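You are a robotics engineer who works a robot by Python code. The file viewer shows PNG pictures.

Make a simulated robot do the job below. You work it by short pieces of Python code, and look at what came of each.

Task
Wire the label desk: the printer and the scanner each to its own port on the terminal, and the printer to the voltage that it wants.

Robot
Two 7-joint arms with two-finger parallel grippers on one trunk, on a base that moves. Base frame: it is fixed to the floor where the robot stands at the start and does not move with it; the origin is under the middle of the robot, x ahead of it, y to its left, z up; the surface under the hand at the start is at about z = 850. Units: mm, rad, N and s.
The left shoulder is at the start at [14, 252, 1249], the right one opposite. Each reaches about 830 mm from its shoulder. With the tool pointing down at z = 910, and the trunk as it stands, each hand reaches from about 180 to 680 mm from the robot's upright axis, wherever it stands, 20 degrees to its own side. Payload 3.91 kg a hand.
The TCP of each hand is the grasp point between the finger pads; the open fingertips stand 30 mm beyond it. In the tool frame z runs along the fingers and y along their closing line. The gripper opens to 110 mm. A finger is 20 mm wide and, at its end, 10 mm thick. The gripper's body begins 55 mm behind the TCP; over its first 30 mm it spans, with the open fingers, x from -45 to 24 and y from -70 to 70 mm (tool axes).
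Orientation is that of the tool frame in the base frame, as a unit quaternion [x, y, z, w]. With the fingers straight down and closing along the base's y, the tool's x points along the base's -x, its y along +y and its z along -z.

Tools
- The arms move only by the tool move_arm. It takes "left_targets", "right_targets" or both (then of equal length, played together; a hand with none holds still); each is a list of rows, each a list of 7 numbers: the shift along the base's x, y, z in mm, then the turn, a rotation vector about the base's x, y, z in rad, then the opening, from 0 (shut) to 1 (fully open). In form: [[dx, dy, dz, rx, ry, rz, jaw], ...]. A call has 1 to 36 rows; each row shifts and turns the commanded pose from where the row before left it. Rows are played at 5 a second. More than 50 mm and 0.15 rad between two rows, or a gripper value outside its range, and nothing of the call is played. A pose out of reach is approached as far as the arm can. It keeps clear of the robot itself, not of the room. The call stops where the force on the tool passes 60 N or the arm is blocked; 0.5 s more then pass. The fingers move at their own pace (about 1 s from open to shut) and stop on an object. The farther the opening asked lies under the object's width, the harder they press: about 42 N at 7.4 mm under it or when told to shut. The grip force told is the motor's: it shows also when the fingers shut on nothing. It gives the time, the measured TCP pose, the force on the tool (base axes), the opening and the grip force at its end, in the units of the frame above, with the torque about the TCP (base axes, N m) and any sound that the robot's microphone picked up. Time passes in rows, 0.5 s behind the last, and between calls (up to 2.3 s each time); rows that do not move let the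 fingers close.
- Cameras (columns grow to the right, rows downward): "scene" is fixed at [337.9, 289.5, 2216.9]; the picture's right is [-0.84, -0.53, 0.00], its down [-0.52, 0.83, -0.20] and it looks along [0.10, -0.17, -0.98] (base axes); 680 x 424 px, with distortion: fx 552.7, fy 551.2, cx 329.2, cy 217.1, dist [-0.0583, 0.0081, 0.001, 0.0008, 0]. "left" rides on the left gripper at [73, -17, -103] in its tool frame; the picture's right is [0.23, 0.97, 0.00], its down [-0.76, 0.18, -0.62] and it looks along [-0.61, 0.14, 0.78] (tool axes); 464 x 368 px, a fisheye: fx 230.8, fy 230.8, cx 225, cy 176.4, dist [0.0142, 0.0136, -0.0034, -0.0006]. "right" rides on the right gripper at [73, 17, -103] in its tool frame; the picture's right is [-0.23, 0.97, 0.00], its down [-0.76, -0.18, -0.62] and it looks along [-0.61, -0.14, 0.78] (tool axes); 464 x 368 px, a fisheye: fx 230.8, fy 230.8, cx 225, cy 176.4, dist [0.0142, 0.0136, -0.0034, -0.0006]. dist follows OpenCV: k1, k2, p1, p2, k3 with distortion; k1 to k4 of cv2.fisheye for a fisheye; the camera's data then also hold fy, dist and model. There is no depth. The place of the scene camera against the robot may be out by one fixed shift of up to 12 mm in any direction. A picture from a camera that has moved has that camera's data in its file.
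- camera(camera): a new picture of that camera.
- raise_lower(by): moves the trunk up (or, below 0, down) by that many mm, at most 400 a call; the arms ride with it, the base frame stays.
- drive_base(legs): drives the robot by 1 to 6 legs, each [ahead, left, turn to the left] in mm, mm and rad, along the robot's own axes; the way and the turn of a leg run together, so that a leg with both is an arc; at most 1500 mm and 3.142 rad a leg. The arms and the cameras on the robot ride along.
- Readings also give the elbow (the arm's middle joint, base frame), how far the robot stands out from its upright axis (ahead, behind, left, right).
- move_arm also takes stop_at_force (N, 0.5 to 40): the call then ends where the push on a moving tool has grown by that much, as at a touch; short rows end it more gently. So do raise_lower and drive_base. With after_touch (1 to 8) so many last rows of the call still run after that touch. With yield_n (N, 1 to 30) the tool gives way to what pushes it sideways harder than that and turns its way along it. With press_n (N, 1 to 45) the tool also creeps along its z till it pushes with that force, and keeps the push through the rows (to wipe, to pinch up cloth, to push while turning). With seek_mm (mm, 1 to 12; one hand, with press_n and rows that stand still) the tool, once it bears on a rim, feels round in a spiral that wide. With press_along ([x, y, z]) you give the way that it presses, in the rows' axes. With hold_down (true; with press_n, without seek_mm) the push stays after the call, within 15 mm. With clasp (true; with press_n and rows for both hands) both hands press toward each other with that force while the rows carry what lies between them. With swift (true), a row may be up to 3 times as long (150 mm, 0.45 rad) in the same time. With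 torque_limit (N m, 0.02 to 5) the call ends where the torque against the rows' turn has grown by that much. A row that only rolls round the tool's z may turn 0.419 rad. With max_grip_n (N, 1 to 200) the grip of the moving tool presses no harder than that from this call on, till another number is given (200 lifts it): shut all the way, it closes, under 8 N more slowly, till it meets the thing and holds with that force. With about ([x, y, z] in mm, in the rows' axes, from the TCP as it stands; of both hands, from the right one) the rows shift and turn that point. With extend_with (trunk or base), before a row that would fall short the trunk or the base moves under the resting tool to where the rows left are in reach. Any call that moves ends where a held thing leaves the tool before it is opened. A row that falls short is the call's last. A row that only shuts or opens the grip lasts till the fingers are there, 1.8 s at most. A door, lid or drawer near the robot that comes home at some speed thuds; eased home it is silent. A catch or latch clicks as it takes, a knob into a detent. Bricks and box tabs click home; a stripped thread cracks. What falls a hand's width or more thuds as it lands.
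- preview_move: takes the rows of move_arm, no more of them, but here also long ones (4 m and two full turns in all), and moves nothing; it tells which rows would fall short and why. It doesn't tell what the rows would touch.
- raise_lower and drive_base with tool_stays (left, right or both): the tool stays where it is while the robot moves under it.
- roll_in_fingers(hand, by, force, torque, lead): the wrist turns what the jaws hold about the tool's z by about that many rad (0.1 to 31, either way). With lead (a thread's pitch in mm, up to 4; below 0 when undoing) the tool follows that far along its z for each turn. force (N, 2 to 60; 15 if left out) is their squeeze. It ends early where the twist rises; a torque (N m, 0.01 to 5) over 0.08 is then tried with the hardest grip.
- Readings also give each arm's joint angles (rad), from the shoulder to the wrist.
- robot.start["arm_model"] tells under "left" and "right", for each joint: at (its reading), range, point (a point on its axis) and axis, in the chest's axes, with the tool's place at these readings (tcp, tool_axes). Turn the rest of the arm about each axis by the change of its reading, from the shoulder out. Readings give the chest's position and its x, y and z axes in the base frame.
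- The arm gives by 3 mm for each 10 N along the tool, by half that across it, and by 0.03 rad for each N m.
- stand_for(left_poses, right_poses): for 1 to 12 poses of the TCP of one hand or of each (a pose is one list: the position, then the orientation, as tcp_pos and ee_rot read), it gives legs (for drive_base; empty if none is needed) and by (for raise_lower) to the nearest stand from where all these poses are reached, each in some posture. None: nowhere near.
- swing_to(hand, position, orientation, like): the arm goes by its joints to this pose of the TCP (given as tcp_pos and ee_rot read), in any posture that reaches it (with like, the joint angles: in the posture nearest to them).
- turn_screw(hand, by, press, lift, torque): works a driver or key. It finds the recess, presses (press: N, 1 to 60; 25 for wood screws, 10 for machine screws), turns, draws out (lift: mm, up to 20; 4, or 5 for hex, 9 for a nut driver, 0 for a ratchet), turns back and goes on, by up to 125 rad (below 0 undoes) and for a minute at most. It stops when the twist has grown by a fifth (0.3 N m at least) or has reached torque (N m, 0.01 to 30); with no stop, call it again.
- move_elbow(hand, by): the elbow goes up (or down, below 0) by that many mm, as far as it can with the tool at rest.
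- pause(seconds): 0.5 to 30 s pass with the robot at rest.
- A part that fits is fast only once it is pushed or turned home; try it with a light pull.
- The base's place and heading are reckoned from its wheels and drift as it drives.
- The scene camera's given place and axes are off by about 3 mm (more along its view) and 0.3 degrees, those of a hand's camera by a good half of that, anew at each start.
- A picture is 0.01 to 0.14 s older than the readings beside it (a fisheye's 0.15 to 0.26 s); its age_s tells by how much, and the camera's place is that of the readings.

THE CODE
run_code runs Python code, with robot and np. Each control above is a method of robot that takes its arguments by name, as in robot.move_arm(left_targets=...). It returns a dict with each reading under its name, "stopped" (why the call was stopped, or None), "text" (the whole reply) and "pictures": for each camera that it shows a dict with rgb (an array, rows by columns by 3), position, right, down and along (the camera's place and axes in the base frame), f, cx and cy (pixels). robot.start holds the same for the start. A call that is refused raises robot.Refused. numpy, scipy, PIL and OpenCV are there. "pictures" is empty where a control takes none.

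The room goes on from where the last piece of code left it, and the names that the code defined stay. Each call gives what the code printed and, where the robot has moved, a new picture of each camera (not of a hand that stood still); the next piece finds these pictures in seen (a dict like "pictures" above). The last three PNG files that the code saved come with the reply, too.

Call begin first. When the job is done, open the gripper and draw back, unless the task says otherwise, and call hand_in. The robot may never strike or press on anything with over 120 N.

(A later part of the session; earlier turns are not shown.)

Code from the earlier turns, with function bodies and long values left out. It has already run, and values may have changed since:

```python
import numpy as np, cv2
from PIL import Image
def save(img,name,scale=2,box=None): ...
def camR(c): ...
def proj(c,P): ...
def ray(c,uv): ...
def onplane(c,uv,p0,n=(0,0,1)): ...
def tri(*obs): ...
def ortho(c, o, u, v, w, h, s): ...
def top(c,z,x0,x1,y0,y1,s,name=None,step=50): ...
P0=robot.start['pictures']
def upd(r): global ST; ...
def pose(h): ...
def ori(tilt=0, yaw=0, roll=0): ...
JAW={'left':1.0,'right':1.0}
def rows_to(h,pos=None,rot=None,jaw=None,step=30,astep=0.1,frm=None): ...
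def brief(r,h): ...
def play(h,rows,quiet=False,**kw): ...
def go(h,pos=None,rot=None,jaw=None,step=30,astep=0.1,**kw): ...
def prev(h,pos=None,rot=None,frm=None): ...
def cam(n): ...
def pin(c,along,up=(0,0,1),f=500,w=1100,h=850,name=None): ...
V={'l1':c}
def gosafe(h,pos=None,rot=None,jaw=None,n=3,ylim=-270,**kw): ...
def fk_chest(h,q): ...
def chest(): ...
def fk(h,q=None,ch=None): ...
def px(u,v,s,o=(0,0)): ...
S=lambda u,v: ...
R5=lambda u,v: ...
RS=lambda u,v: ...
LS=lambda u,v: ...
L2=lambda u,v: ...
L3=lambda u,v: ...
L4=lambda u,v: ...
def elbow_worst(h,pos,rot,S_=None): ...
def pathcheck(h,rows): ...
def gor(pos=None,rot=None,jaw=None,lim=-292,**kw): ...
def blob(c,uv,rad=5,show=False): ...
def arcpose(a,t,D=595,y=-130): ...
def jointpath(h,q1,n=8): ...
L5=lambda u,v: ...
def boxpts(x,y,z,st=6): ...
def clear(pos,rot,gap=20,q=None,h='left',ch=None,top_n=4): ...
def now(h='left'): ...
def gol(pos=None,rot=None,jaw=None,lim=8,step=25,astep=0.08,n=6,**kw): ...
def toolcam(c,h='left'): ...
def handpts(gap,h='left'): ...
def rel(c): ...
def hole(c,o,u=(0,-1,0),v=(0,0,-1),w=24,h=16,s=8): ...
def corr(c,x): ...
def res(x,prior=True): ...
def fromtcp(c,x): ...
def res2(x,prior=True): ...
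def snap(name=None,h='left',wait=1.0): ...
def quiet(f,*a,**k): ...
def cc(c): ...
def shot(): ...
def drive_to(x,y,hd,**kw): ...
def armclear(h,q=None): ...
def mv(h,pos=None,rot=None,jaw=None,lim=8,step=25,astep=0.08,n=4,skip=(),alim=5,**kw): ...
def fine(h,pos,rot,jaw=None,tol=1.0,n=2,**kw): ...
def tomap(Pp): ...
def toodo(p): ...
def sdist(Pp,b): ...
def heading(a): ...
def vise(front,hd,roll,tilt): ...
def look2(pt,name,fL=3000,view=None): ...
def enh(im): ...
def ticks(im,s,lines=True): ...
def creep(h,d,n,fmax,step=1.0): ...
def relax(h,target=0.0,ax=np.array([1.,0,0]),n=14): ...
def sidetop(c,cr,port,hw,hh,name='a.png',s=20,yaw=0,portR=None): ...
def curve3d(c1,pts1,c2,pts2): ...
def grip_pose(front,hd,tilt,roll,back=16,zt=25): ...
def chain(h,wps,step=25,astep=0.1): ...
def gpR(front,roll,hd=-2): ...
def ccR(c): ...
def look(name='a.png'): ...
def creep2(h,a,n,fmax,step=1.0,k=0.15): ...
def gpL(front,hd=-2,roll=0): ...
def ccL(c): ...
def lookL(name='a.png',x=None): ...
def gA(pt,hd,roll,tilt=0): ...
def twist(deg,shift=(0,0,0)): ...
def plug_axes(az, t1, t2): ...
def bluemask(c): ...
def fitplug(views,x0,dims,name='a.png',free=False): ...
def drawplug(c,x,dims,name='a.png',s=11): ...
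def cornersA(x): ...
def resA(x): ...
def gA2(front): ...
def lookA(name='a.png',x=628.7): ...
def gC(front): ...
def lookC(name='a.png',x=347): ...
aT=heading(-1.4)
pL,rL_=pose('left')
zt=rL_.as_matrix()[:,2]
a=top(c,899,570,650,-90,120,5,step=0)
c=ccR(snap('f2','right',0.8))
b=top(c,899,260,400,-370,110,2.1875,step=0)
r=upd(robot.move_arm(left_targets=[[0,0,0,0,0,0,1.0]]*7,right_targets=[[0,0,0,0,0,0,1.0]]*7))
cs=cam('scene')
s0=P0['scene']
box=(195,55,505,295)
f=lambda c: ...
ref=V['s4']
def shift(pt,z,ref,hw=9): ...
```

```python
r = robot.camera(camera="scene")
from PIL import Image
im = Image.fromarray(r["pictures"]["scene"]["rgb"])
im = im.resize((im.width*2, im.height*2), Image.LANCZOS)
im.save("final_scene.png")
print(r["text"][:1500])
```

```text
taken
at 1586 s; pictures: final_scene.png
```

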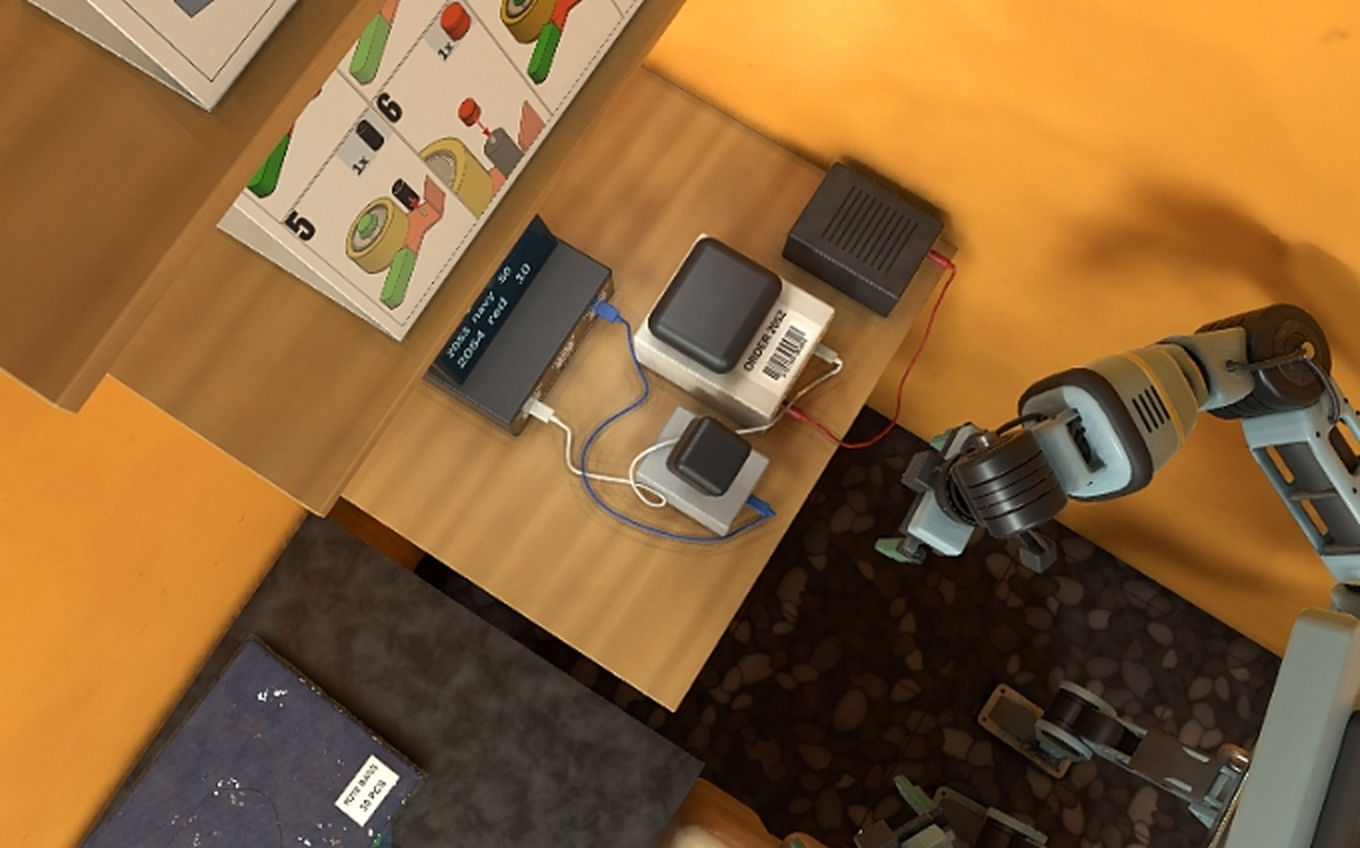

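Request:
hand_in()

```text
Handed in.
```

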